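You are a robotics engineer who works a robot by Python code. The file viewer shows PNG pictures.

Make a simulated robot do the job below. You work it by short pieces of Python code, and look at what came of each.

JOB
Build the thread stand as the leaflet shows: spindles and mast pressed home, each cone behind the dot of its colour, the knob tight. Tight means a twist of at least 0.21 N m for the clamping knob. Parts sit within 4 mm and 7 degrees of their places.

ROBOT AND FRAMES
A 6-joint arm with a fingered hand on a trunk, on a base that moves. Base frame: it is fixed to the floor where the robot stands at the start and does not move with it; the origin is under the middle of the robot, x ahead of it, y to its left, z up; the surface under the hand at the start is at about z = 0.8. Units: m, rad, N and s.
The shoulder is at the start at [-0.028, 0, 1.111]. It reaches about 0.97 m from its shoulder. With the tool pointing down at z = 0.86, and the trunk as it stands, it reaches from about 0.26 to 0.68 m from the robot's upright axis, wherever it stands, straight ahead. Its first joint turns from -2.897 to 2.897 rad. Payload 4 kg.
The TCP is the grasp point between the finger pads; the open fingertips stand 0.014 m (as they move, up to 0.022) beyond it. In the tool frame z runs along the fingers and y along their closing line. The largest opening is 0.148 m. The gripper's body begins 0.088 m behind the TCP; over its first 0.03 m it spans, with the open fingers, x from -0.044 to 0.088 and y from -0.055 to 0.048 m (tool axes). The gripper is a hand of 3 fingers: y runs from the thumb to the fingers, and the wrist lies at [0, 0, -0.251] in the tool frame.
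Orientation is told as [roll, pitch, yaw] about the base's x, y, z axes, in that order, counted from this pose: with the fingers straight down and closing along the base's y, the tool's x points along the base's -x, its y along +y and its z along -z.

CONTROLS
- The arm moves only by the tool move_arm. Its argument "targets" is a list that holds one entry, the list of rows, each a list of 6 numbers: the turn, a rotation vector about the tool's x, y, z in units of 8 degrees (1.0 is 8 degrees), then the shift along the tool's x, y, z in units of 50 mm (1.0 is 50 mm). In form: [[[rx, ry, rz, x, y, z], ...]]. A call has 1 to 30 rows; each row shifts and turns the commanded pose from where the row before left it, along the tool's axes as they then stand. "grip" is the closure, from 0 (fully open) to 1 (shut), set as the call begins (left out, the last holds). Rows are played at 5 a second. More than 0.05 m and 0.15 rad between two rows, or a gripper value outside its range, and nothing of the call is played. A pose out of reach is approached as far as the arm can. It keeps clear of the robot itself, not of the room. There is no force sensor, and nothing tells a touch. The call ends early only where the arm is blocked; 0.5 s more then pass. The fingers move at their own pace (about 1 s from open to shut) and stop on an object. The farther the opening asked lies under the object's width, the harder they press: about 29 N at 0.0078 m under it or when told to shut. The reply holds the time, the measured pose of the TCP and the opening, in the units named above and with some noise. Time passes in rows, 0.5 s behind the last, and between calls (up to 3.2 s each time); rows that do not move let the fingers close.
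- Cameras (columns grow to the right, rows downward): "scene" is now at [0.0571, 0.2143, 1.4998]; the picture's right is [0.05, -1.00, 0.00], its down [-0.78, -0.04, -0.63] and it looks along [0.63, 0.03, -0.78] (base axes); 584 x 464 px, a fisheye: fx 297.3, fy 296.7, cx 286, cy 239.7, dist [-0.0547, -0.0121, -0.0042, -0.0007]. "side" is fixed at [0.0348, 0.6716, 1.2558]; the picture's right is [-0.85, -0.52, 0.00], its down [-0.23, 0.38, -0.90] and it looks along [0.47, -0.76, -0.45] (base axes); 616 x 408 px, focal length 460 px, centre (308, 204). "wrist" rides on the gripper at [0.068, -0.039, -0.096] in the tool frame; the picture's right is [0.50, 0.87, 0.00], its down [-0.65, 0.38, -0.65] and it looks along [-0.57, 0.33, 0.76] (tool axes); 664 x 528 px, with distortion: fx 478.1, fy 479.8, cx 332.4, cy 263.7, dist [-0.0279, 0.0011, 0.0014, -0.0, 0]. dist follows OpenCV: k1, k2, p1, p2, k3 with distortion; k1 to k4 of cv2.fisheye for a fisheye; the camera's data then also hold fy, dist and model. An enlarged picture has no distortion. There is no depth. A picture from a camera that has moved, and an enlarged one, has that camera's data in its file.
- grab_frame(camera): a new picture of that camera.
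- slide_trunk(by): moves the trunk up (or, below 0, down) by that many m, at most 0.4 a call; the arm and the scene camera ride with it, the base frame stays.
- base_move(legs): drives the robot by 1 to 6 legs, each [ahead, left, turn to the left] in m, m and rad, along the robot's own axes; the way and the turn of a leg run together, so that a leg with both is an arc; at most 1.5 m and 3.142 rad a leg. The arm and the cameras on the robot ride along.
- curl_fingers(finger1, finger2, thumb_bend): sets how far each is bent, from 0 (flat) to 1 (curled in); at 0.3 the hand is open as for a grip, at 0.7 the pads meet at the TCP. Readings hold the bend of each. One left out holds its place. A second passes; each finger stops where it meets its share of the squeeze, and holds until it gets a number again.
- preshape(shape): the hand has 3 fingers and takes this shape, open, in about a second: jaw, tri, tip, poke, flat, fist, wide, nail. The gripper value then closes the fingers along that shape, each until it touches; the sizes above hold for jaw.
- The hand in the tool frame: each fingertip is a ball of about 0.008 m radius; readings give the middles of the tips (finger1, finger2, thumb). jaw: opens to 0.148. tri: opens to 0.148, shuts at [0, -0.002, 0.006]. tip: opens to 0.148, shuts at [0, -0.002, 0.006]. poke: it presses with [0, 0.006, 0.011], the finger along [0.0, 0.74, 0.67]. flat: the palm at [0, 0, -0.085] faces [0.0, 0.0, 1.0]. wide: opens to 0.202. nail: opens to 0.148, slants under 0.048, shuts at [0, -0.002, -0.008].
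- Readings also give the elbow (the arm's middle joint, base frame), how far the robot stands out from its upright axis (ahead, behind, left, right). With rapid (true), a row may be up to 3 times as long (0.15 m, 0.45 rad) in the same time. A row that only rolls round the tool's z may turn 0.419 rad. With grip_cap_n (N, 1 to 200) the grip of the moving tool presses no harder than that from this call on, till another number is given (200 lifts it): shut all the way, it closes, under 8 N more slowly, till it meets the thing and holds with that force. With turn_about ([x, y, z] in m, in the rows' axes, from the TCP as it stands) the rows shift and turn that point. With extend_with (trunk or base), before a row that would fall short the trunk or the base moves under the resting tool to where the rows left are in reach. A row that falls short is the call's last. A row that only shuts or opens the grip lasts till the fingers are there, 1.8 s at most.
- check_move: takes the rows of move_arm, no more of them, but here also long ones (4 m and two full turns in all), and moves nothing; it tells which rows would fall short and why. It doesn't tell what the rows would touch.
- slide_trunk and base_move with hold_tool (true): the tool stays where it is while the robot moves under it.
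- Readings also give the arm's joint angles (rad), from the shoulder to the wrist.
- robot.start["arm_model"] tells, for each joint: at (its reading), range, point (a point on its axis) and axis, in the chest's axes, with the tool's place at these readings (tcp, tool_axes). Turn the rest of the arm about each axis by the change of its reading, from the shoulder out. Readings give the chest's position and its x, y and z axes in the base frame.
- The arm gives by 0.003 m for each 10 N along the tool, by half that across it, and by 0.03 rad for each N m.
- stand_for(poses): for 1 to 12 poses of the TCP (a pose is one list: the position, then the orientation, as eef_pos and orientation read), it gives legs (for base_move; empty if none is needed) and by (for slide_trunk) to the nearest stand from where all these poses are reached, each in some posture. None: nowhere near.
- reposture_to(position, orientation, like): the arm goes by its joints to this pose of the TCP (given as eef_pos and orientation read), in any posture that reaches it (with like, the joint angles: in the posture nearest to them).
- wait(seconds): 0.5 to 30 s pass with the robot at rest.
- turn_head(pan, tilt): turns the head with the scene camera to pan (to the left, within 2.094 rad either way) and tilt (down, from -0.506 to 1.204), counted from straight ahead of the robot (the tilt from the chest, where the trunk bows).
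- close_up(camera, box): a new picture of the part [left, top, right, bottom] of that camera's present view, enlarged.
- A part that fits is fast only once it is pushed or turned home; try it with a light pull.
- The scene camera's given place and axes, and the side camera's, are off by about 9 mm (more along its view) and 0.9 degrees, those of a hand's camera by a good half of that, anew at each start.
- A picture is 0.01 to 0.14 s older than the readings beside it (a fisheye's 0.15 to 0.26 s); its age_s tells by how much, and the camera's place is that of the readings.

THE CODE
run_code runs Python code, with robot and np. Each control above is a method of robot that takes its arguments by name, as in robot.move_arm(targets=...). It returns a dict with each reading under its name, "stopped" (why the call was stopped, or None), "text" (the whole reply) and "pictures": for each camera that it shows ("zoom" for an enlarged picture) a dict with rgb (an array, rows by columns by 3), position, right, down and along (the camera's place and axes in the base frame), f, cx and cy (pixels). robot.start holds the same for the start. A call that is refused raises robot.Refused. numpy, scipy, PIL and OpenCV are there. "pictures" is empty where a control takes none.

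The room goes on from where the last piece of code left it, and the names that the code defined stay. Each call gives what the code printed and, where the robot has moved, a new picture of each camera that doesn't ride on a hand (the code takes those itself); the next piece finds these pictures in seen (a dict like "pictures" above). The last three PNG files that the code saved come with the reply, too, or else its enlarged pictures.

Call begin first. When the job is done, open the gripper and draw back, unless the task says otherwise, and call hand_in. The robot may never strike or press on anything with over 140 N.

Request:
begin()

```text
The code runs in /workdir/runs/start0.
t: 0.0
eef_pos: [0.349, -0.2055, 1.0827]
orientation: [0.0, 0.0, 0.0]
opening: 0.1479
shape: jaw
bend: [0.3, 0.3, 0.3]
fingertips: [[0.0706, 0.0405, 0.0059], [-0.0709, 0.0414, 0.0054], [-0.0002, -0.082, 0.0064]]
joint angles: [0.541, 0.07, 0.0, 1.892, 0.086, 1.056, -2.15]
elbow: [0.0803, -0.0333, 1.4696]
trunk travel left (down, up): [-0.261, 0.055]
robot x, y, heading: [-0.0008, 0.0047, 0.0]
stands out: [0.432, 0.287, 0.331, 0.296]
chest position: [-0.058, -0.0, 1.1143]
chest axes: [[0.9894, 0.0, -0.1453], [0.0, 1.0, 0.0], [0.1453, 0.0, 0.9894]]
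head pan, tilt: [0.051, 0.892]
at 0 s; pictures: scene, side
```

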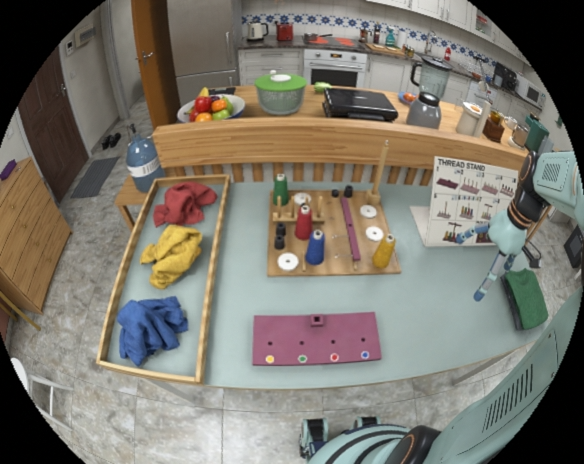

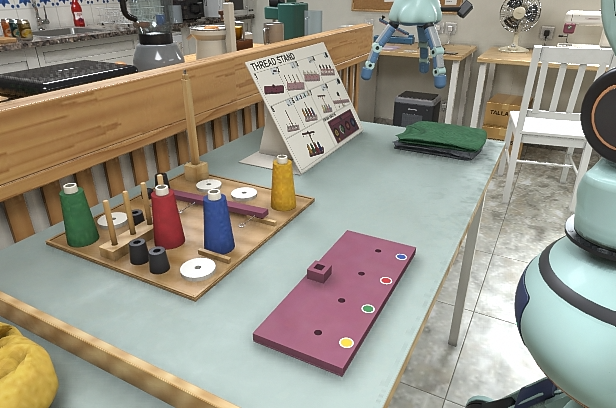

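```python
from PIL import Image
import cv2, json
print(robot.start.keys())
print(robot.start['arm_model'])
def save(p,name):
    Image.fromarray(p['rgb']).save(name)
r=robot.close_up(camera='side',box=[235,35,375,185]); save(r['pictures']['zoom'],'a.png'); print({k:v for k,v in r['pictures']['zoom'].items() if k!='rgb'}, r['pictures']['zoom']['rgb'].shape)
r=robot.close_up(camera='scene',box=[420,145,530,255]); save(r['pictures']['zoom'],'b.png')
r=robot.close_up(camera='scene',box=[255,135,410,285]); save(r['pictures']['zoom'],'c.png')
```

```text
dict_keys(['stopped', 'text', 't', 'eef_pos', 'orientation', 'opening', 'shape', 'bend', 'fingertips', 'joint angles', 'elbow', 'trunk travel left (down, up)', 'robot x, y, heading', 'stands out', 'chest position', 'chest axes', 'head pan, tilt', 'pictures', 'arm_model'])
{'at': [0.5407, 0.06999, 0.0, 1.89141, 0.08622, 1.0561, -2.14955], 'range': [[-2.86234, 2.86234], [-1.46608, 2.05949], [0.0, 0.0], [0.03491, 2.56563], [-2.86234, 2.86234], [-2.00713, 2.00713], [-3.00197, 3.00197]], 'point': [[0.03, 0.0, -0.1675], [0.03, 0.0, 0.0], [0.0367, -0.004, 0.112], [0.085, -0.033, 0.3708], [0.1851, -0.0931, 0.3639], [0.3714, -0.205, 0.2744], [0.3816, -0.205, 0.2051]], 'axis': [[0.0, 0.0, -1.0], [0.5148, 0.8573, 0.0], [0.0, 0.0, 0.0], [0.5148, 0.8573, 0.0], [0.7927, -0.476, -0.3808], [0.541, 0.8372, 0.0796], [0.1457, -0.0001, -0.9893]], 'slides': [False, False, False, False, False, False, False], 'tcp': [0.4079, -0.205, 0.0264], 'tool_axes': [[-0.9893, -0.0002, -0.1457], [-0.0002, 1.0, -0.0001], [0.1457, -0.0001, -0.9893]]}
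{'position': array([0.0348, 0.6716, 1.2558]), 'right': array([-0.8541, -0.5201,  0.    ]), 'down': array([-0.2317,  0.3805, -0.8953]), 'along': array([ 0.4656, -0.7647, -0.4455]), 'f': 1250.5, 'cx': 316.2, 'cy': 459.7, 'age_s': 0.06} (408, 616, 3)
at 0 s; pictures: a.png, b.png, c.png
```

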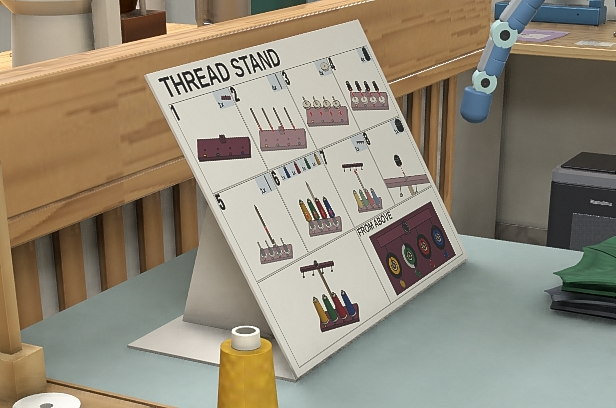

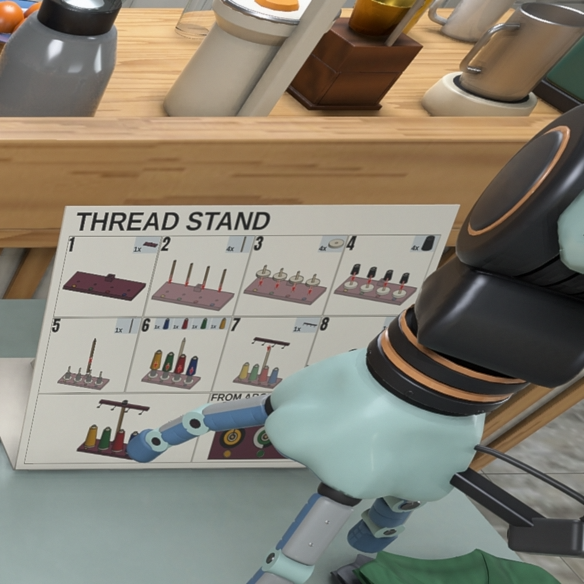

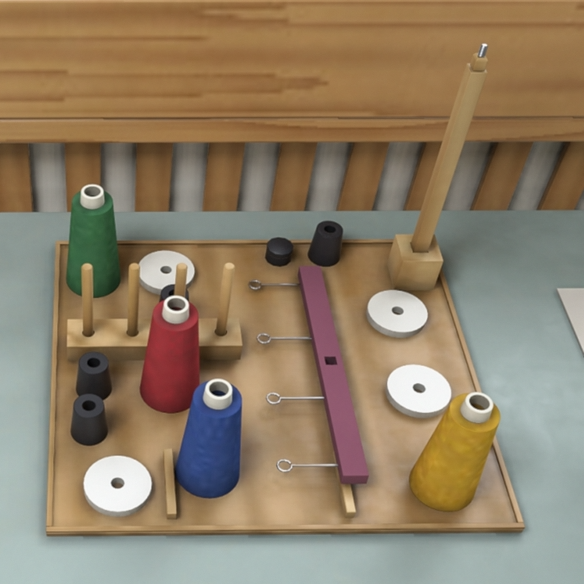

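```python
r=robot.close_up(camera='scene',box=[430,165,480,215]); save(r['pictures']['zoom'],'a.png')
r=robot.close_up(camera='side',box=[260,50,362,118]); save(r['pictures']['zoom'],'b.png')
r=robot.close_up(camera='side',box=[275,95,377,163]); save(r['pictures']['zoom'],'c.png')
r=robot.grab_frame(camera='wrist'); print(r['pictures'].keys()); print({k:v for k,v in r['pictures']['wrist'].items() if k!='rgb'})
print({k:v for k,v in robot.start['pictures']['scene'].items() if k!='rgb'})
```

```text
dict_keys(['wrist'])
{'position': array([ 0.2815, -0.2425,  1.1783]), 'right': array([-0.5009,  0.8655, -0.0021]), 'down': array([0.6533, 0.3797, 0.655 ]), 'along': array([ 0.5678,  0.3267, -0.7556]), 'f': 478.1, 'cx': 332.4, 'cy': 263.7, 'fy': 479.8, 'dist': array([-0.0279,  0.0011,  0.0014, -0.    ,  0.    ]), 'model': 'radial', 'age_s': 0.019}
{'position': array([0.0571, 0.2143, 1.4998]), 'right': array([ 0.0511, -0.9987,  0.    ]), 'down': array([-0.7768, -0.0397, -0.6285]), 'along': array([ 0.6276,  0.0321, -0.7778]), 'f': 297.3, 'cx': 286.0, 'cy': 239.7, 'fy': 296.7, 'dist': array([-0.0547, -0.0121, -0.0042, -0.0007]), 'model': 'fisheye', 'age_s': 0.177}
at 0 s; pictures: a.png, b.png, c.png
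```

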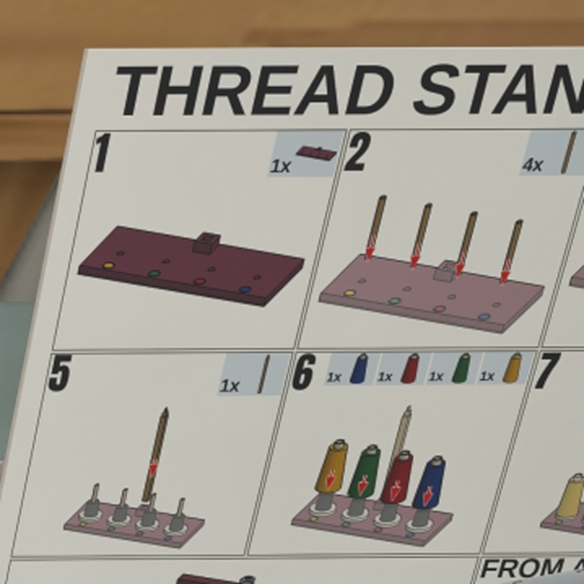

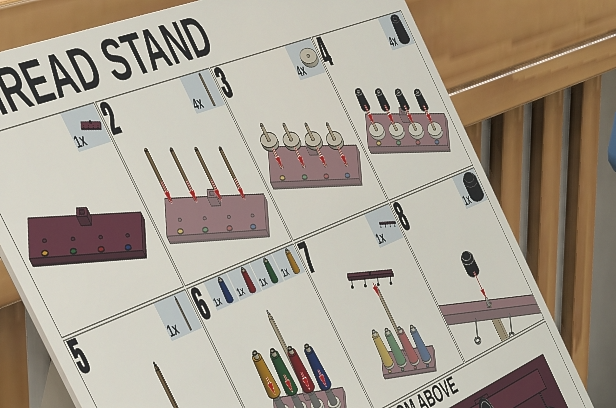

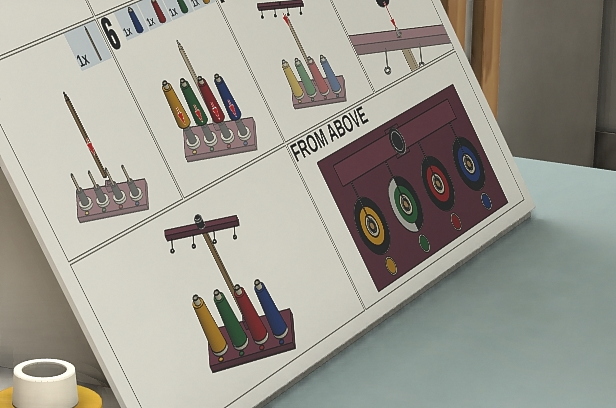

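```python
r=robot.close_up(camera='side',box=[40,165,220,300]); save(r['pictures']['zoom'],'a.png')
r=robot.close_up(camera='side',box=[150,140,320,260]); save(r['pictures']['zoom'],'b.png')
r=robot.close_up(camera='side',box=[230,220,440,385]); save(r['pictures']['zoom'],'c.png')
```

```text
at 0 s; pictures: a.png, b.png, c.png
```

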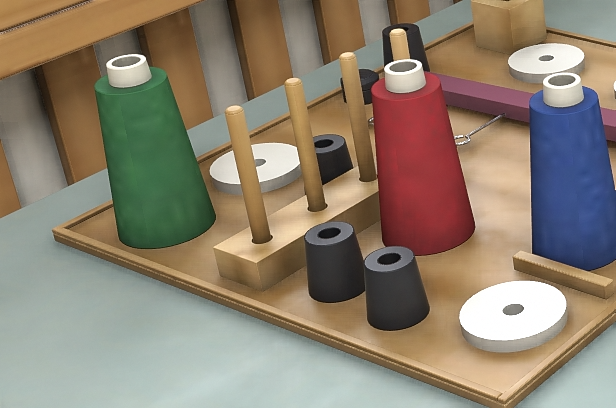

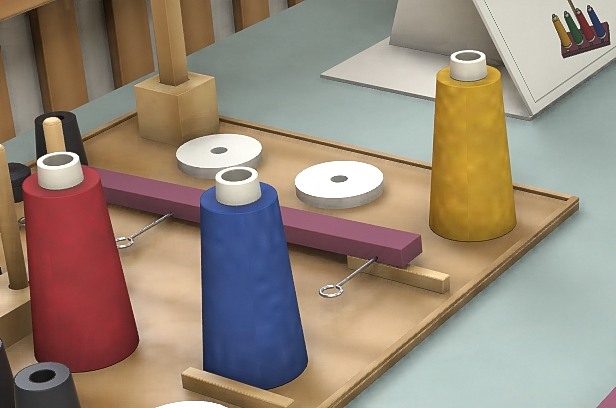

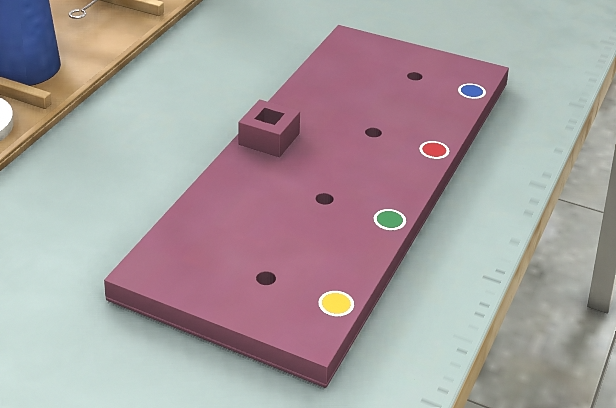

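```python
r=robot.close_up(camera='scene',box=[245,290,390,385]); save(r['pictures']['zoom'],'a.png')
r=robot.close_up(camera='scene',box=[325,135,405,215]); save(r['pictures']['zoom'],'b.png')
r=robot.grab_frame(camera='wrist'); save(r['pictures']['wrist'],'c.png')
```

```text
at 0 s; pictures: a.png, b.png, c.png
```

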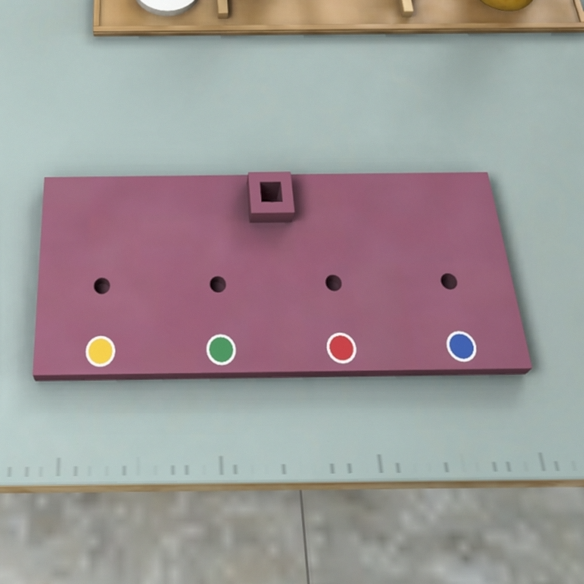

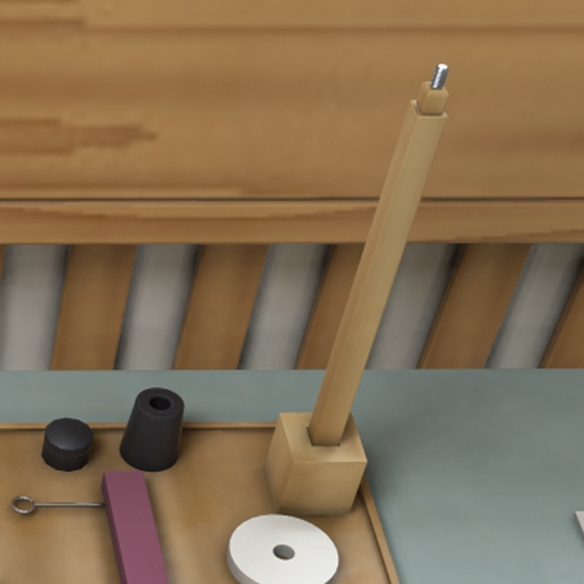

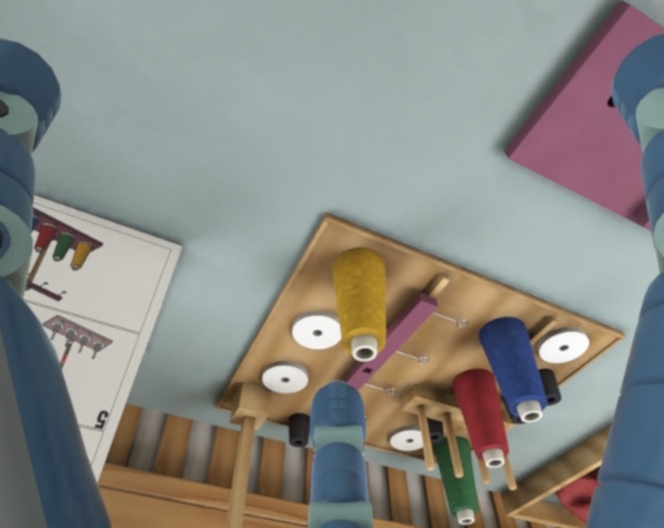

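```python
lib = r'''
import numpy as np, cv2, json, pickle
from PIL import Image, ImageDraw
from scipy.spatial.transform import Rotation as Rot
from scipy.optimize import least_squares
np.set_printoptions(precision=4, suppress=True, linewidth=160)
R0=np.diag([-1.,1.,-1.])
def rpy2R(o): return Rot.from_euler('xyz',o).as_matrix()@R0
def R2rpy(R): return Rot.from_matrix(R@R0.T).as_euler('xyz')
def save(p,name):
    Image.fromarray(p['rgb'] if isinstance(p,dict) else p).save(name)
def camR(p):
    M=np.array([p['right'],p['down'],p['along']],float).T
    U,S,Vt=np.linalg.svd(M); return U@Vt
def Kof(p): return np.array([[p['f'],0,p['cx']],[0,p.get('fy',p['f']),p['cy']],[0,0,1.]])
def unproj(p,uv):
    uv=np.array(uv,float).reshape(-1,1,2); K=Kof(p)
    if p.get('model')=='fisheye': n=cv2.fisheye.undistortPoints(uv,K,np.array(p['dist'],float))
    elif 'dist' in p: n=cv2.undistortPoints(uv,K,np.array(p['dist'],float))
    else: n=cv2.undistortPoints(uv,K,None)
    n=n.reshape(-1,2); return np.c_[n,np.ones(len(n))]
def ray(p,uv):
    d=camR(p)@unproj(p,uv)[0]; return np.array(p['position'],float), d/np.linalg.norm(d)
def projc(p,Xc):
    Xc=np.array(Xc,float).reshape(-1,1,3); K=Kof(p)
    if p.get('model')=='fisheye': u,_=cv2.fisheye.projectPoints(Xc,np.zeros(3),np.zeros(3),K,np.array(p['dist'],float))
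    else: u,_=cv2.projectPoints(Xc,np.zeros(3),np.zeros(3),K,np.array(p['dist'],float) if 'dist' in p else None)
    return u.reshape(-1,2)
def proj(p,X):
    X=np.array(X,float).reshape(-1,3)
    return projc(p,(X-np.array(p['position']))@camR(p))
def onz(p,uv,z):
    o,d=ray(p,uv); return o+d*(z-o[2])/d[2]
def tri(*obs):
    A=np.zeros((3,3)); b=np.zeros(3); rs=[]
    for p,uv in obs:
        o,d=ray(p,uv); M=np.eye(3)-np.outer(d,d); A+=M; b+=M@o; rs.append((o,M))
    X=np.linalg.solve(A,b)
    return X, [round(float(np.linalg.norm(M@(X-o))),4) for o,M in rs]
'''
open('lib.py','w').write(lib); exec(lib)
S=robot.start['pictures']['scene']; D=robot.start['pictures']['side']
def z(cam,box): return robot.close_up(camera=cam,box=box)['pictures']['zoom']
s1=z('scene',[245,290,390,385]); d1=z('side',[230,220,440,385])
s2=z('scene',[255,135,410,285]); d2=z('side',[40,165,220,300]); d3=z('side',[150,140,320,260])
for n,a,b in [('h1',(101.5,285.5),(265.5,278)),('h2',(217.5,284),(324,198.5)),('h3',(333.5,283),(373,132)),('h4',(449,281),(414.5,76)),('dy',(100,351),(336,303)),('db',(461,346),(471.5,90.5)),('sock',(271,191.5),(269,116)),('c1',(45,177),(104,281)),('c2',(487,172),(338,25)),('c3',(531,368),(508,68)),('c4',(33,375),(328,366))]:
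    print(n,*tri((s1,a),(d1,b)))
for n,a,b in [('green',(92,190),(127,62)),('red',(175,303),(403,67)),('blue',(218,387),(563,80)),('sp1',(87,266),(234,108)),('sp2',(134,266),(293,80)),('sp3',(181,266),(348,55)),('sp4',(229,266),(398,32)),('hold1',(92,361),(329,233)),('hold2',(88,404),(389,258)),('disc1',(117,483),(513,309)),('disc2',(165,269),(259,162)),('disc3',(397,311),(546,58))]:
    print(n,*tri((s2,a),(d2,b)))
for n,a,b in [('yellow',(478,402),(468,56)),('disc4',(418,388),(339,179)),('disc3',(397,311),(218,150)),('eye1',(284,465),(331,290)),('barcorner',(367,475),(421,236))]:
    print(n,*tri((s2,a),(d3,b)))
d4=z('side',[150,50,230,190]); save(d4,'a.png')
```

```text
h1 [0.2756 0.2615 0.8305] [0.0062, 0.0062]
h2 [0.2791 0.1874 0.8328] [0.0065, 0.0065]
h3 [0.2826 0.1138 0.8349] [0.0067, 0.0067]
h4 [0.2865 0.0406 0.8367] [0.0072, 0.0072]
dy [0.2349 0.2591 0.8309] [0.0068, 0.0068]
db [0.2464 0.0384 0.8371] [0.0077, 0.0077]
sock [0.3356 0.1539 0.8516] [0.0058, 0.0058]
c1 [0.3492 0.3067 0.8282] [0.0051, 0.0051]
c2 [0.3625 0.0057 0.8375] [0.0065, 0.0065]
c3 [ 0.2355 -0.0022  0.837 ] [0.008, 0.008]
c4 [0.2191 0.2987 0.8297] [0.0069, 0.0069]
green [0.7647 0.2658 0.931 ] [0.0012, 0.0012]
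red [0.6237 0.1904 0.9327] [0.0024, 0.0024]
blue [0.535  0.1574 0.9336] [0.0037, 0.0037]
sp1 [0.6739 0.2645 0.9241] [0.001, 0.001]
sp2 [0.6744 0.2251 0.9253] [0.0012, 0.0012]
sp3 [0.6749 0.1858 0.9261] [0.0017, 0.0017]
sp4 [0.677  0.1457 0.9259] [0.0018, 0.0018]
hold1 [0.6244 0.2576 0.8579] [0.0028, 0.0028]
hold2 [0.5769 0.258  0.8575] [0.0029, 0.0029]
disc1 [0.5171 0.231  0.8303] [0.0033, 0.0033]
disc2 [0.7683 0.1964 0.834 ] [0.0025, 0.0025]
disc3 [ 0.7193 -0.0189  0.8368] [0.0029, 0.0029]
yellow [ 0.5263 -0.0304  0.9377] [0.0042, 0.0042]
disc4 [ 0.6247 -0.0251  0.837 ] [0.004, 0.004]
disc3 [ 0.7197 -0.0189  0.8367] [0.0027, 0.0027]
eye1 [0.5339 0.0962 0.8402] [0.0041, 0.0041]
barcorner [0.5193 0.0328 0.8501] [0.0049, 0.0049]
at 0 s; pictures: a.png
```

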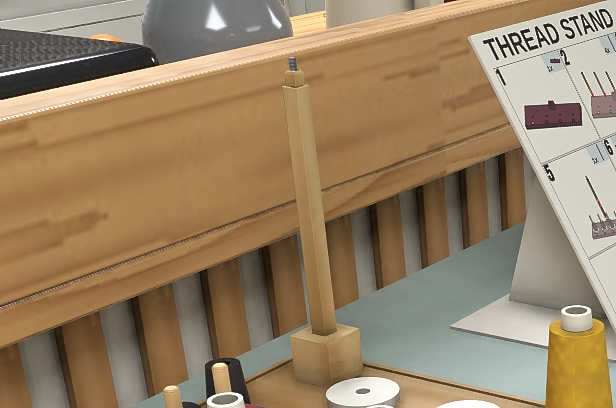

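```python
for i in range(4):
    r=robot.wait(seconds=0.5); print(r['t'],r['eef_pos'],r['orientation'],r['robot x, y, heading'],r['joint angles'],r['chest position'])
    w=robot.grab_frame(camera='wrist'); print(list(w.keys()), w['pictures']['wrist']['position'],w['pictures']['wrist']['right'])
print(r['text'])
for P in [[0.28,0.04,0.93],[0.28,0.26,0.85],[0.335,0.154,1.12],[0.675,0.265,0.91],[0.765,0.266,0.91],[0.77,0.196,0.83],[0.8,-0.06,1.05],[0.8,0.05,0.84]]:
    try:
        q=robot.stand_for(poses=[P+[0,0,0]]); print(P,q['text'])
    except Exception as e: print(P,e)
```

```text
0.5 [0.349, -0.2056, 1.0827] [0.0, 0.0, 0.0] [-0.0008, 0.0047, 0.0] [0.541, 0.07, 0.0, 1.892, 0.086, 1.056, -2.15] [-0.058, -0.0, 1.1143]
['stopped', 'text', 'taken', 'pictures'] [ 0.2815 -0.2426  1.1783] [-0.5009  0.8655 -0.0022]
1.0 [0.349, -0.2055, 1.0827] [0.0, 0.0, 0.0] [-0.0008, 0.0047, 0.0] [0.541, 0.07, 0.0, 1.892, 0.086, 1.056, -2.15] [-0.058, -0.0, 1.1143]
['stopped', 'text', 'taken', 'pictures'] [ 0.2815 -0.2426  1.1783] [-0.5009  0.8655 -0.0021]
1.5 [0.349, -0.2055, 1.0827] [0.0, 0.0, 0.0] [-0.0008, 0.0047, 0.0] [0.541, 0.07, 0.0, 1.892, 0.086, 1.056, -2.15] [-0.058, -0.0, 1.1143]
['stopped', 'text', 'taken', 'pictures'] [ 0.2815 -0.2426  1.1783] [-0.5009  0.8655 -0.0021]
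2.0 [0.349, -0.2055, 1.0827] [0.0, 0.0, 0.0] [-0.0008, 0.0047, 0.0] [0.541, 0.07, 0.0, 1.892, 0.086, 1.056, -2.15] [-0.058, -0.0, 1.1143]
['stopped', 'text', 'taken', 'pictures'] [ 0.2815 -0.2426  1.1783] [-0.5009  0.8655 -0.0021]
t: 2.0
eef_pos: [0.349, -0.2055, 1.0827]
orientation: [0.0, 0.0, 0.0]
opening: 0.1479
shape: jaw
bend: [0.3, 0.3, 0.3]
fingertips: [[0.0706, 0.0405, 0.0059], [-0.0709, 0.0414, 0.0054], [-0.0002, -0.082, 0.0064]]
joint angles: [0.541, 0.07, 0.0, 1.892, 0.086, 1.056, -2.15]
elbow: [0.0803, -0.0333, 1.4696]
trunk travel left (down, up): [-0.261, 0.055]
robot x, y, heading: [-0.0008, 0.0047, 0.0]
stands out: [0.432, 0.287, 0.331, 0.296]
chest position: [-0.058, -0.0, 1.1143]
chest axes: [[0.9894, 0.0, -0.1453], [0.0, 1.0, 0.0], [0.1453, 0.0, 0.9894]]
head pan, tilt: [0.051, 0.892]
[0.28, 0.04, 0.93] legs: []
by: 0.0
[0.28, 0.26, 0.85] legs: []
by: 0.0
[0.335, 0.154, 1.12] legs: []
by: 0.0
[0.675, 0.265, 0.91] legs: [[0.15, 0.225, 0.0]]
by: -0.2
[0.765, 0.266, 0.91] legs: [[0.15, 0.3, 0.0], [0.0, 0.0, 0.262]]
by: -0.2
[0.77, 0.196, 0.83] legs: [[0.15, 0.15, 0.0]]
by: -0.2
[0.8, -0.06, 1.05] legs: None
by: None
[0.8, 0.05, 0.84] legs: [[0.225, -0.15, 0.0]]
by: -0.2
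at 2 s; pictures: scene, side
```

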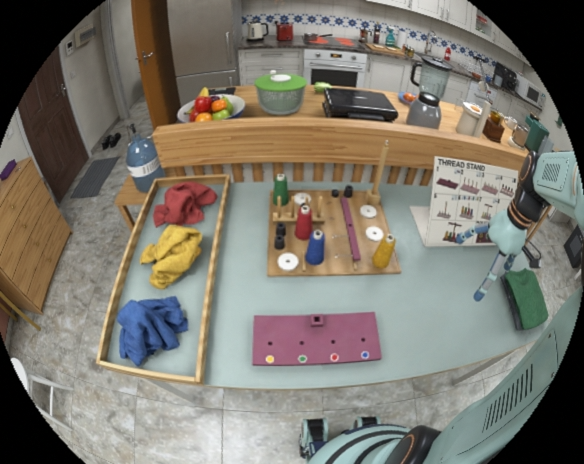

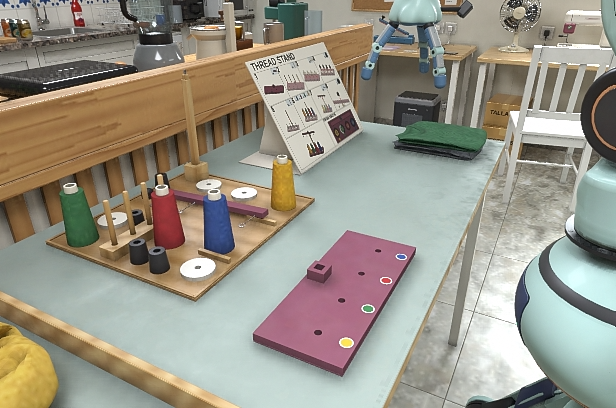

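```python
lib2 = r'''
ST={}
def upd(r):
    ST['r']=r; ST['p']=np.array(r['eef_pos'],float); ST['R']=rpy2R(r['orientation']); return r
def show(r=None):
    r=r or ST['r']
    print('t',r['t'],'pos',r['eef_pos'],'rpy',r['orientation'],'open',r['opening'],'bend',r['bend'],'stop',r['stopped'])
def rows_between(p0,Ra,p1,Rb,step=0.04,astep=0.13,n=None):
    rv=Rot.from_matrix(Ra.T@Rb).as_rotvec()
    if n is None: n=int(max(1,np.ceil(np.linalg.norm(p1-p0)/step-1e-9),np.ceil(np.linalg.norm(rv)/astep-1e-9)))
    rows=[]; Rc=Ra.copy(); dR=Rot.from_rotvec(rv/n).as_matrix()
    for i in range(n):
        d=Rc.T@((p1-p0)/n)
        rows.append([float(v) for v in list(rv/n/np.radians(8))+list(d/0.05)])
        Rc=Rc@dR
    return rows
AM=robot.start['arm_model']
def fk(q,chest_p,chest_ax):
    C=np.array(chest_ax,float).T
    T=np.eye(4)
    pts=[]
    for i in range(7):
        a=np.array(AM['axis'][i],float)
        pts.append(T[:3,:3]@np.array(AM['point'][i])+T[:3,3])
        if np.linalg.norm(a)<0.5: continue
        Rr=Rot.from_rotvec(a/np.linalg.norm(a)*(q[i]-AM['at'][i])).as_matrix(); pp=np.array(AM['point'][i])
        Ti=np.eye(4); Ti[:3,:3]=Rr; Ti[:3,3]=pp-Rr@pp; T=T@Ti
    p=T[:3,:3]@np.array(AM['tcp'])+T[:3,3]; R=T[:3,:3]@np.array(AM['tool_axes']).T
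    return C@p+np.array(chest_p), C@R, np.array([C@x+np.array(chest_p) for x in pts])
RNG=np.array(AM['range']); IDX=[0,1,3,4,5,6]
def ik(p,R,q0=None,chest_p=None,chest_ax=None):
    r=ST['r']
    q0=np.array(r['joint angles'] if q0 is None else q0,float)
    chest_p=r['chest position'] if chest_p is None else chest_p; chest_ax=r['chest axes'] if chest_ax is None else chest_ax
    def f(x):
        q=np.zeros(7); q[IDX]=x; pp,RR,_=fk(q,chest_p,chest_ax)
        return np.r_[pp-p,0.3*Rot.from_matrix(RR@R.T).as_rotvec()]
    x0=np.clip(q0[IDX],RNG[IDX,0]+1e-3,RNG[IDX,1]-1e-3)
    s=least_squares(f,x0,bounds=(RNG[IDX,0],RNG[IDX,1]))
    q=np.zeros(7); q[IDX]=s.x; return q,float(np.linalg.norm(s.fun))
'''
open('lib2.py','w').write(lib2); exec(lib2)
upd(r)
print(fk(r['joint angles'],r['chest position'],r['chest axes']))
r=upd(robot.turn_head(pan=-0.5,tilt=1.2)); save(r['pictures']['scene'],'a.png'); print(r['text'])
```

```text
(array([ 0.3491, -0.2051,  1.081 ]), array([[-1.    , -0.0004, -0.0001],
       [-0.0004,  1.    , -0.0001],
       [ 0.0001, -0.    , -1.    ]]), array([[-0.0527,  0.    ,  0.9442],
       [-0.0283,  0.    ,  1.1099],
       [-0.0054, -0.004 ,  1.2198],
       [ 0.08  , -0.033 ,  1.4688],
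       [ 0.178 , -0.0931,  1.4474],
       [ 0.3492, -0.2051,  1.3316],
       [ 0.3492, -0.2051,  1.2616]]))
Traceback (most recent call last):
  File "code7", line 46, in <module>
    r=upd(robot.turn_head(pan=-0.5,tilt=1.2)); save(r['pictures']['scene'],'a.png'); print(r['text'])
                                                    ~~~~~~~~~~~~~^^^^^^^^^
KeyError: 'scene'
at 3 s; pictures: scene, side
```

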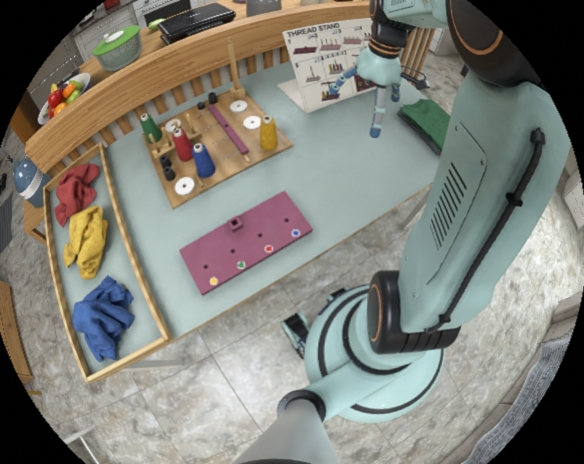

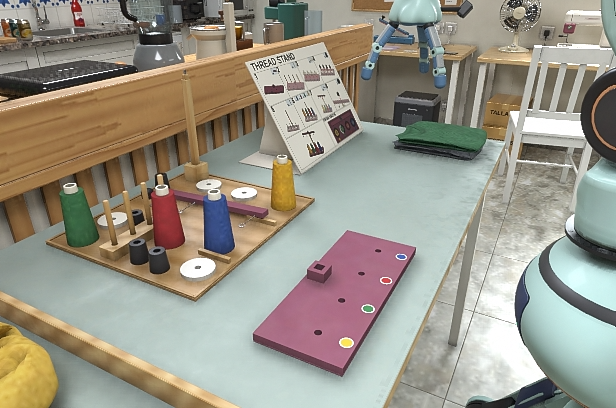

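```python
r=upd(robot.turn_head(pan=0.0,tilt=0.95))
r=upd(robot.slide_trunk(by=-0.05)); print(r['text'])
print(fk(r['joint angles'],r['chest position'],r['chest axes'])[2][1])
```

```text
t: 6.0
eef_pos: [0.3502, -0.204, 1.0329]
orientation: [0.0, 0.0, 0.0]
opening: 0.1479
shape: jaw
bend: [0.3, 0.3, 0.3]
fingertips: [[0.0706, 0.0405, 0.0059], [-0.0709, 0.0414, 0.0054], [-0.0002, -0.082, 0.0064]]
joint angles: [0.541, 0.061, 0.0, 1.866, 0.103, 1.066, -2.155]
elbow: [0.0818, -0.0291, 1.4174]
trunk travel left (down, up): [-0.211, 0.105]
robot x, y, heading: [-0.0007, 0.0047, 0.0]
stands out: [0.433, 0.306, 0.334, 0.296]
chest position: [-0.0645, 0.0008, 1.0648]
chest axes: [[0.9846, 0.0, -0.1747], [0.0, 1.0, 0.0], [0.1747, 0.0, 0.9846]]
head pan, tilt: [0.002, 0.949]
[-0.035   0.0008  1.0596]
at 6 s; pictures: scene, side
```

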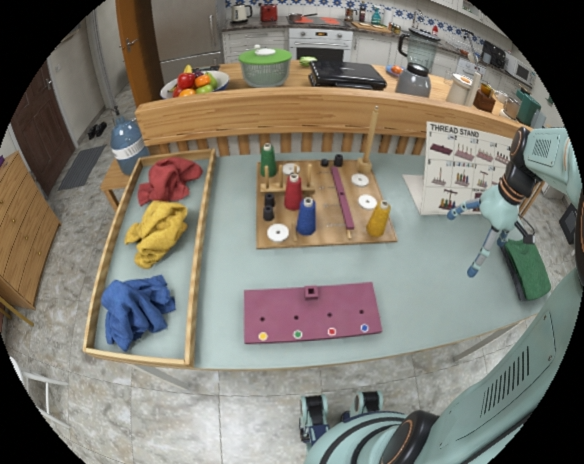

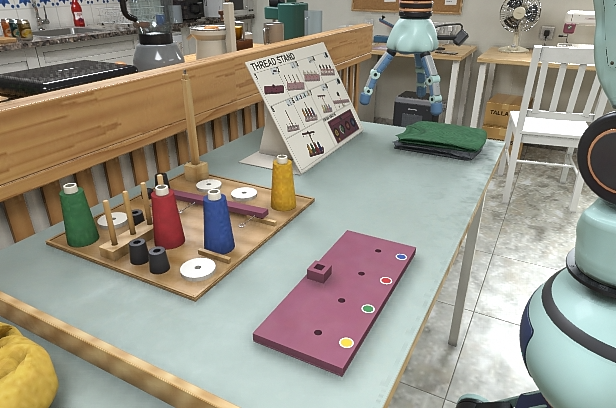

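```python
lib3 = r'''
def Rdown(yaw=0.,pitch=0.,roll=0.): return rpy2R([roll,pitch,yaw])
def play(rows,**kw):
    r=None
    for i in range(0,len(rows),30):
        r=upd(robot.move_arm(targets=[rows[i:i+30]],**kw))
        if r['stopped']: print('STOPPED',r['stopped']); break
    return r
def goto(p,R=None,step=0.04,astep=0.13,quiet=False,**kw):
    p=np.array(p,float); R=ST['R'] if R is None else R
    rows=rows_between(ST['p'],ST['R'],p,R,step,astep)
    r=play(rows,**kw)
    e=ST['p']-p; ea=Rot.from_matrix(ST['R']@R.T).as_rotvec()
    if not quiet: print('goto',p,'err mm',np.round(e*1000,1),'ang',np.round(ea,3),'q',r['joint angles'],'open',r['opening'])
    return r
def check(p,R=None):
    R=ST['R'] if R is None else R
    rows=rows_between(ST['p'],ST['R'],np.array(p,float),R,0.1,0.3)
    return robot.check_move(targets=[rows])['text']
def grab(cam): return robot.grab_frame(camera=cam)['pictures'][cam]
def zoom(cam,box): return robot.close_up(camera=cam,box=[float(b) for b in box])['pictures']['zoom']
'''
open('lib3.py','w').write(lib3); exec(lib3)
r=upd(robot.slide_trunk(by=0.05)); show()
print(check([0.33,0.1,1.05],Rdown(0)))
r=goto([0.30,0.05,1.05],Rdown(0)); print(r['text'])
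w=grab('wrist'); save(w,'a.png')
```

```text
t 7.2 pos [0.3489, -0.2048, 1.083] rpy [0.0, -0.002, 0.0] open 0.1479 bend [0.3, 0.3, 0.3] stop None
every row is in reach
fingertips at the last pose, as now bent (base frame): [[0.26, 0.141, 1.043], [0.402, 0.141, 1.043], [0.331, 0.018, 1.043]]
goto [0.3  0.05 1.05] err mm [-1.1  0.7 -1.8] ang [-0.005 -0.002 -0.   ] q [-0.173, -0.15, 0.0, 2.246, -0.038, 0.902, -1.375] open 0.1479
t: 9.0
eef_pos: [0.2989, 0.0507, 1.0482]
orientation: [-0.005, -0.002, 0.0]
opening: 0.1479
shape: jaw
bend: [0.3, 0.3, 0.3]
fingertips: [[0.0706, 0.0405, 0.0059], [-0.0709, 0.0414, 0.0054], [-0.0002, -0.082, 0.0064]]
joint angles: [-0.173, -0.15, 0.0, 2.246, -0.038, 0.902, -1.375]
elbow: [0.0081, 0.0008, 1.4834]
joints allow a turn about the tool's z of: [4.363, -1.571]
trunk travel left (down, up): [-0.261, 0.055]
robot x, y, heading: [-0.0008, 0.0047, 0.0]
stands out: [0.381, 0.288, 0.334, 0.26]
chest position: [-0.0592, -0.0002, 1.114]
chest axes: [[0.9892, 0.0, -0.1465], [0.0, 1.0, 0.0], [0.1465, 0.0, 0.9892]]
head pan, tilt: [0.002, 0.949]
at 9 s; pictures: scene, side, a.png
```

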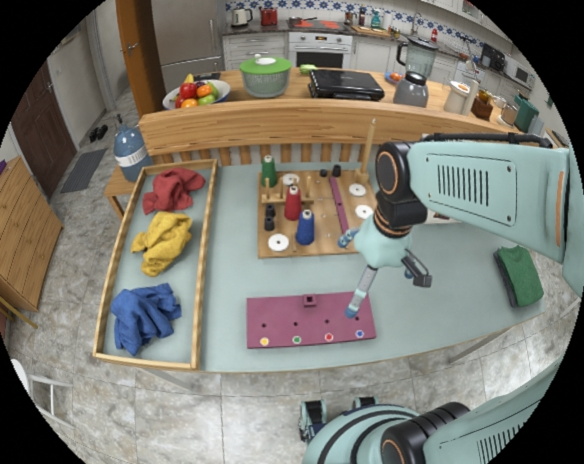

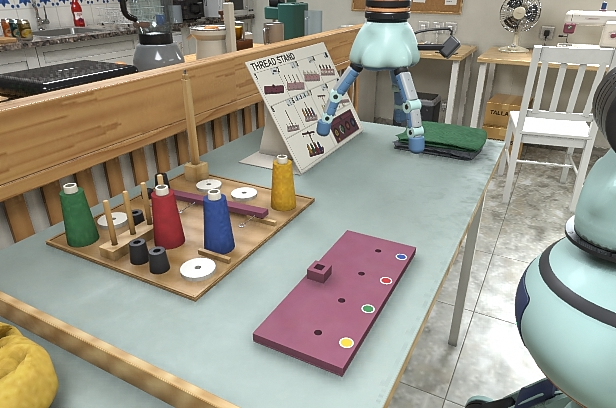

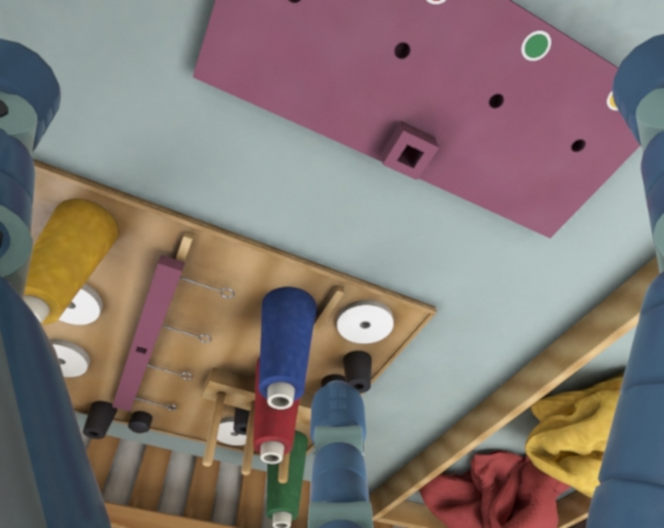

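```python
upd(robot.wait(seconds=1.0)); show()
for i in range(2):
    play([[0,0,0,0,0,0]]); show()
for i in range(4):
    goto([0.30,0.05,1.05],Rdown(0))
for i in range(4):
    goto([0.30+0.0005*(i+1),0.05,1.05],Rdown(0))
```

```text
t 10.0 pos [0.2989, 0.0505, 1.0483] rpy [0.0, 0.0, 0.0] open 0.1479 bend [0.3, 0.3, 0.3] stop None
t 10.2 pos [0.2989, 0.0505, 1.0483] rpy [0.0, 0.0, 0.0] open 0.1479 bend [0.3, 0.3, 0.3] stop None
t 10.5 pos [0.2989, 0.0505, 1.0483] rpy [0.0, 0.0, 0.0] open 0.1479 bend [0.3, 0.3, 0.3] stop None
goto [0.3  0.05 1.05] err mm [ 0.9 -2.1 -1.1] ang [0. 0. 0.] q [-0.164, -0.148, 0.0, 2.238, -0.03, 0.906, -1.391] open 0.1479
goto [0.3  0.05 1.05] err mm [-1.5  2.3  0.9] ang [0. 0. 0.] q [-0.173, -0.152, 0.0, 2.238, -0.033, 0.911, -1.379] open 0.1479
goto [0.3  0.05 1.05] err mm [ 2.7 -1.4 -0.3] ang [0. 0. 0.] q [-0.161, -0.147, 0.0, 2.234, -0.03, 0.908, -1.395] open 0.1479
goto [0.3  0.05 1.05] err mm [-0.4  0.4  1.2] ang [0. 0. 0.] q [-0.168, -0.152, 0.0, 2.238, -0.031, 0.911, -1.388] open 0.1479
goto [0.3005 0.05   1.05  ] err mm [ 1.2 -0.4 -0.9] ang [0. 0. 0.] q [-0.166, -0.147, 0.0, 2.238, -0.031, 0.906, -1.388] open 0.1479
goto [0.301 0.05  1.05 ] err mm [-2.   0.   0.2] ang [0. 0. 0.] q [-0.166, -0.152, 0.0, 2.239, -0.031, 0.909, -1.388] open 0.1479
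goto [0.3015 0.05   1.05  ] err mm [ 0.7 -0.5  1.1] ang [0. 0. 0.] q [-0.164, -0.143, 0.0, 2.231, -0.03, 0.911, -1.389] open 0.1479
goto [0.302 0.05  1.05 ] err mm [1.5 0.2 0. ] ang [0. 0. 0.] q [-0.168, -0.141, 0.0, 2.232, -0.031, 0.906, -1.386] open 0.1479
at 15 s; pictures: scene, side
```

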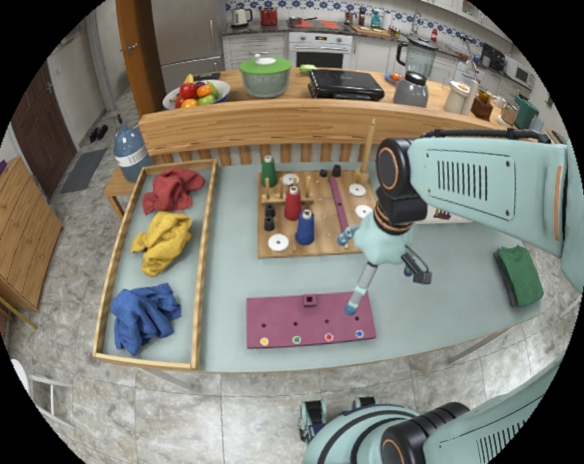

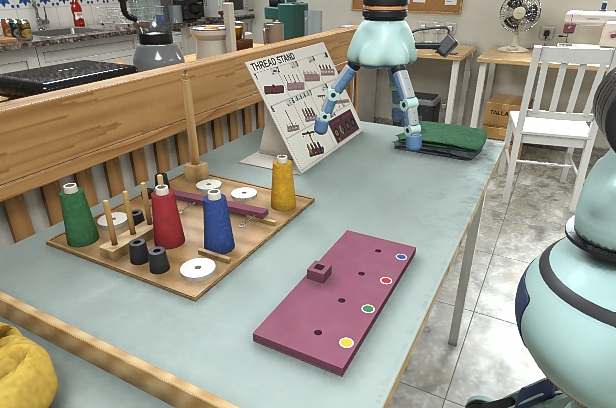

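```python
import time
t0=time.time()
for s in [0.00002,0.0001,0.0003,0.0006,0.001,0.003,0.01]:
    out=[]
    for i in range(4):
        p0=ST['p'].copy(); sg=1 if i%2==0 else -1
        play([[0,0,0,0,0,sg*s/0.05]])
        out.append(np.round((ST['p']-p0-np.array([0,0,-sg*s]))*1000,1).tolist()+ST['r']['orientation'])
    print(s,out)
print(time.time()-t0, ST['r']['t'])
```

```text
2e-05 [[-0.1, -0.1, 0.0, 0.0, 0.0, 0.0], [0.0, 0.0, -0.0, 0.0, 0.0, 0.0], [0.1, 0.0, 0.0, 0.0, 0.0, 0.0], [0.0, 0.0, -0.0, 0.0, 0.0, 0.0]]
0.0001 [[0.0, 0.0, 0.1, 0.0, 0.0, 0.0], [0.0, 0.0, -0.1, 0.0, 0.0, 0.0], [-2.9, 2.3, 0.5, 0.0, 0.0, 0.0], [0.1, 0.0, -0.1, 0.0, 0.0, 0.0]]
0.0003 [[0.0, 0.0, 0.3, 0.0, 0.0, 0.0], [0.0, 0.0, -0.3, 0.0, 0.0, 0.0], [0.0, 0.0, 0.3, 0.0, 0.0, 0.0], [0.0, 0.0, -0.3, 0.0, 0.0, 0.0]]
0.0006 [[-0.1, 0.0, 0.6, 0.0, 0.0, 0.0], [0.1, 0.0, -0.6, 0.0, 0.0, 0.0], [0.4, -2.5, -1.3, 0.0, 0.0, 0.0], [1.2, 1.2, 0.4, 0.0, 0.0, 0.0]]
0.001 [[-0.8, -0.9, -0.7, 0.0, 0.0, 0.0], [0.6, -0.6, 0.1, 0.0, 0.0, 0.0], [0.5, 0.9, -0.1, 0.0, 0.0, 0.0], [-0.4, 1.2, -0.4, 0.0, 0.0, 0.0]]
0.003 [[-0.2, -1.1, 1.1, 0.0, 0.0, 0.0], [0.0, 1.9, 0.1, 0.0, -0.002, 0.0], [0.3, -0.4, -1.4, 0.0, 0.0, 0.0], [-0.3, -0.8, 0.8, 0.0, -0.002, 0.0]]
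0.01 [[-0.6, -0.6, 0.1, 0.0, 0.0, 0.0], [1.6, 1.0, 0.8, 0.0, -0.002, 0.0], [0.0, -0.9, -0.8, 0.0, 0.0, 0.0], [-0.4, 1.6, 0.4, 0.0, -0.002, 0.0]]
13.551297664642334 26.5
at 27 s; pictures: scene, side
```

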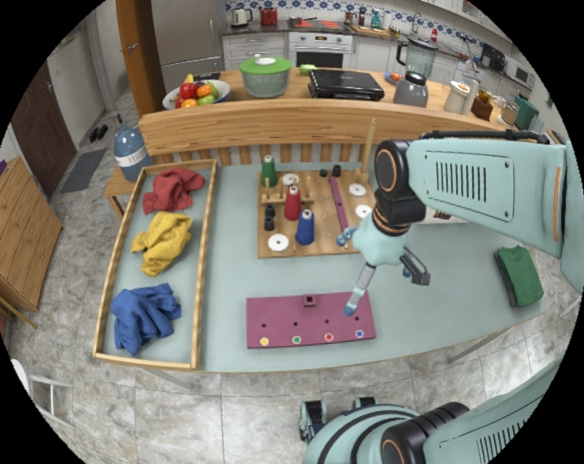

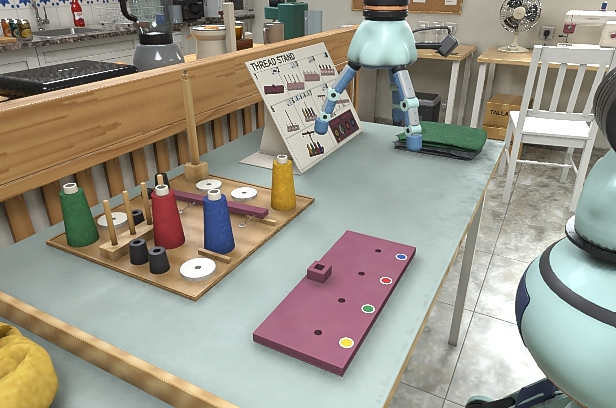

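```python
cmd=ST['p'].copy(); 
def step(d,n=1,tag=''):
    global cmd
    d=np.array(d,float)/1000; p0=ST['p'].copy()
    play([[0,0,0]+list(np.diag([-1,1,-1])@d/n/0.05)]*n); cmd=cmd+d
    print(tag,np.round(d*1000,2),'moved',np.round((ST['p']-p0)*1000,1),'off',np.round((ST['p']-cmd)*1000,1),'t',ST['r']['t'],ST['r']['chest position'])
for i in range(14): step([0,0,-0.2])
for i in range(8): step([0.4,0,0])
for i in range(6): step([0,0,0])
for i in range(4): step([0,0,-4],n=20,tag='n20')
for i in range(4): step([0,0,4],n=4,tag='n4')
```

```text
[ 0.   0.  -0.2] moved [ 0.2  0.  -0.3] off [ 0.2  0.  -0.1] t 26.8 [-0.0592, -0.0002, 1.114]
 [ 0.   0.  -0.2] moved [ 0.  -0.5  0.1] off [ 0.2 -0.5  0.2] t 27.5 [-0.0591, -0.0002, 1.114]
 [ 0.   0.  -0.2] moved [-0.3  0.   0. ] off [-0.1 -0.5  0.4] t 27.7 [-0.0592, -0.0002, 1.114]
 [ 0.   0.  -0.2] moved [ 0.9 -1.   0.4] off [ 0.8 -1.5  1. ] t 28.1 [-0.0592, -0.0002, 1.114]
 [ 0.   0.  -0.2] moved [0. 0. 0.] off [ 0.8 -1.5  1.2] t 28.4 [-0.0592, -0.0002, 1.114]
 [ 0.   0.  -0.2] moved [0. 0. 0.] off [ 0.8 -1.5  1.4] t 28.7 [-0.0592, -0.0002, 1.114]
 [ 0.   0.  -0.2] moved [-1.3  0.3 -1.5] off [-0.5 -1.2  0.1] t 29.3 [-0.0593, -0.0002, 1.114]
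 [ 0.   0.  -0.2] moved [0. 0. 0.] off [-0.5 -1.2  0.3] t 29.5 [-0.0592, -0.0002, 1.114]
 [ 0.   0.  -0.2] moved [ 0.  -0.1 -0.1] off [-0.5 -1.3  0.4] t 29.8 [-0.0592, -0.0002, 1.114]
 [ 0.   0.  -0.2] moved [-1.   0.4 -1.7] off [-1.5 -0.9 -1.1] t 30.2 [-0.0592, -0.0002, 1.114]
 [ 0.   0.  -0.2] moved [0. 0. 0.] off [-1.5 -0.9 -0.9] t 30.5 [-0.0592, -0.0002, 1.114]
 [ 0.   0.  -0.2] moved [-1.2  0.   0.7] off [-2.7 -0.9 -0. ] t 31.2 [-0.0593, -0.0002, 1.114]
 [ 0.   0.  -0.2] moved [ 0.1 -0.1  0. ] off [-2.6 -1.   0.2] t 31.4 [-0.0592, -0.0002, 1.114]
 [ 0.   0.  -0.2] moved [ 0.   0.  -0.1] off [-2.6 -1.   0.3] t 31.7 [-0.0592, -0.0002, 1.114]
 [0.4 0.  0. ] moved [ 1.6 -0.4  0.2] off [-1.4 -1.4  0.5] t 32.1 [-0.0592, -0.0002, 1.114]
 [0.4 0.  0. ] moved [-0.1 -0.1  0.1] off [-1.9 -1.5  0.6] t 32.4 [-0.0593, -0.0002, 1.114]
 [0.4 0.  0. ] moved [ 2.1  0.8 -0.3] off [-0.2 -0.7  0.3] t 32.8 [-0.0592, -0.0002, 1.114]
 [0.4 0.  0. ] moved [-0.3 -0.4  1. ] off [-0.9 -1.1  1.3] t 33.3 [-0.0592, -0.0002, 1.114]
 [0.4 0.  0. ] moved [ 0.  -0.1  0. ] off [-1.3 -1.2  1.3] t 33.6 [-0.0592, -0.0002, 1.114]
 [0.4 0.  0. ] moved [ 0.9  0.4 -2.5] off [-0.8 -0.8 -1.2] t 34.0 [-0.0592, -0.0002, 1.114]
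 [0.4 0.  0. ] moved [-0.1  0.   0.1] off [-1.3 -0.8 -1.1] t 34.3 [-0.0593, -0.0002, 1.114]
 [0.4 0.  0. ] moved [0.1 0.  0. ] off [-1.6 -0.8 -1.1] t 34.6 [-0.0592, -0.0002, 1.114]
 [0. 0. 0.] moved [0. 0. 0.] off [-1.6 -0.8 -1.1] t 34.9 [-0.0592, -0.0002, 1.114]
 [0. 0. 0.] moved [0. 0. 0.] off [-1.6 -0.8 -1.1] t 35.2 [-0.0592, -0.0002, 1.114]
 [0. 0. 0.] moved [0. 0. 0.] off [-1.6 -0.8 -1.1] t 35.5 [-0.0592, -0.0002, 1.114]
 [0. 0. 0.] moved [0. 0. 0.] off [-1.6 -0.8 -1.1] t 35.8 [-0.0592, -0.0002, 1.114]
 [0. 0. 0.] moved [0. 0. 0.] off [-1.6 -0.8 -1.1] t 36.1 [-0.0592, -0.0002, 1.114]
 [0. 0. 0.] moved [0. 0. 0.] off [-1.6 -0.8 -1.1] t 36.4 [-0.0592, -0.0002, 1.114]
n20 [ 0.  0. -4.] moved [ 1.1  0.2 -1.9] off [-0.5 -0.6  1. ] t 40.5 [-0.0592, -0.0002, 1.114]
n20 [ 0.  0. -4.] moved [-0.4 -0.8 -6. ] off [-0.9 -1.4 -1. ] t 44.9 [-0.0592, -0.0002, 1.114]
n20 [ 0.  0. -4.] moved [ 1.   0.  -2.6] off [ 0.1 -1.4  0.4] t 49.0 [-0.0592, -0.0002, 1.114]
n20 [ 0.  0. -4.] moved [-0.1  0.4 -3.5] off [-0.  -1.   0.9] t 53.1 [-0.0593, -0.0002, 1.114]
n4 [0. 0. 4.] moved [ 0.2 -1.1  1.8] off [ 0.2 -2.1 -1.3] t 54.2 [-0.0592, -0.0002, 1.114]
n4 [0. 0. 4.] moved [-0.4  0.5  3.4] off [-0.2 -1.6 -1.9] t 55.3 [-0.0593, -0.0002, 1.114]
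n4 [0. 0. 4.] moved [-1.1 -0.7  5. ] off [-1.3 -2.3 -0.9] t 56.4 [-0.0592, -0.0002, 1.114]
n4 [0. 0. 4.] moved [1.3 0.5 4.4] off [-0.  -1.8 -0.5] t 57.6 [-0.0592, -0.0002, 1.114]
at 58 s; pictures: scene, side
```

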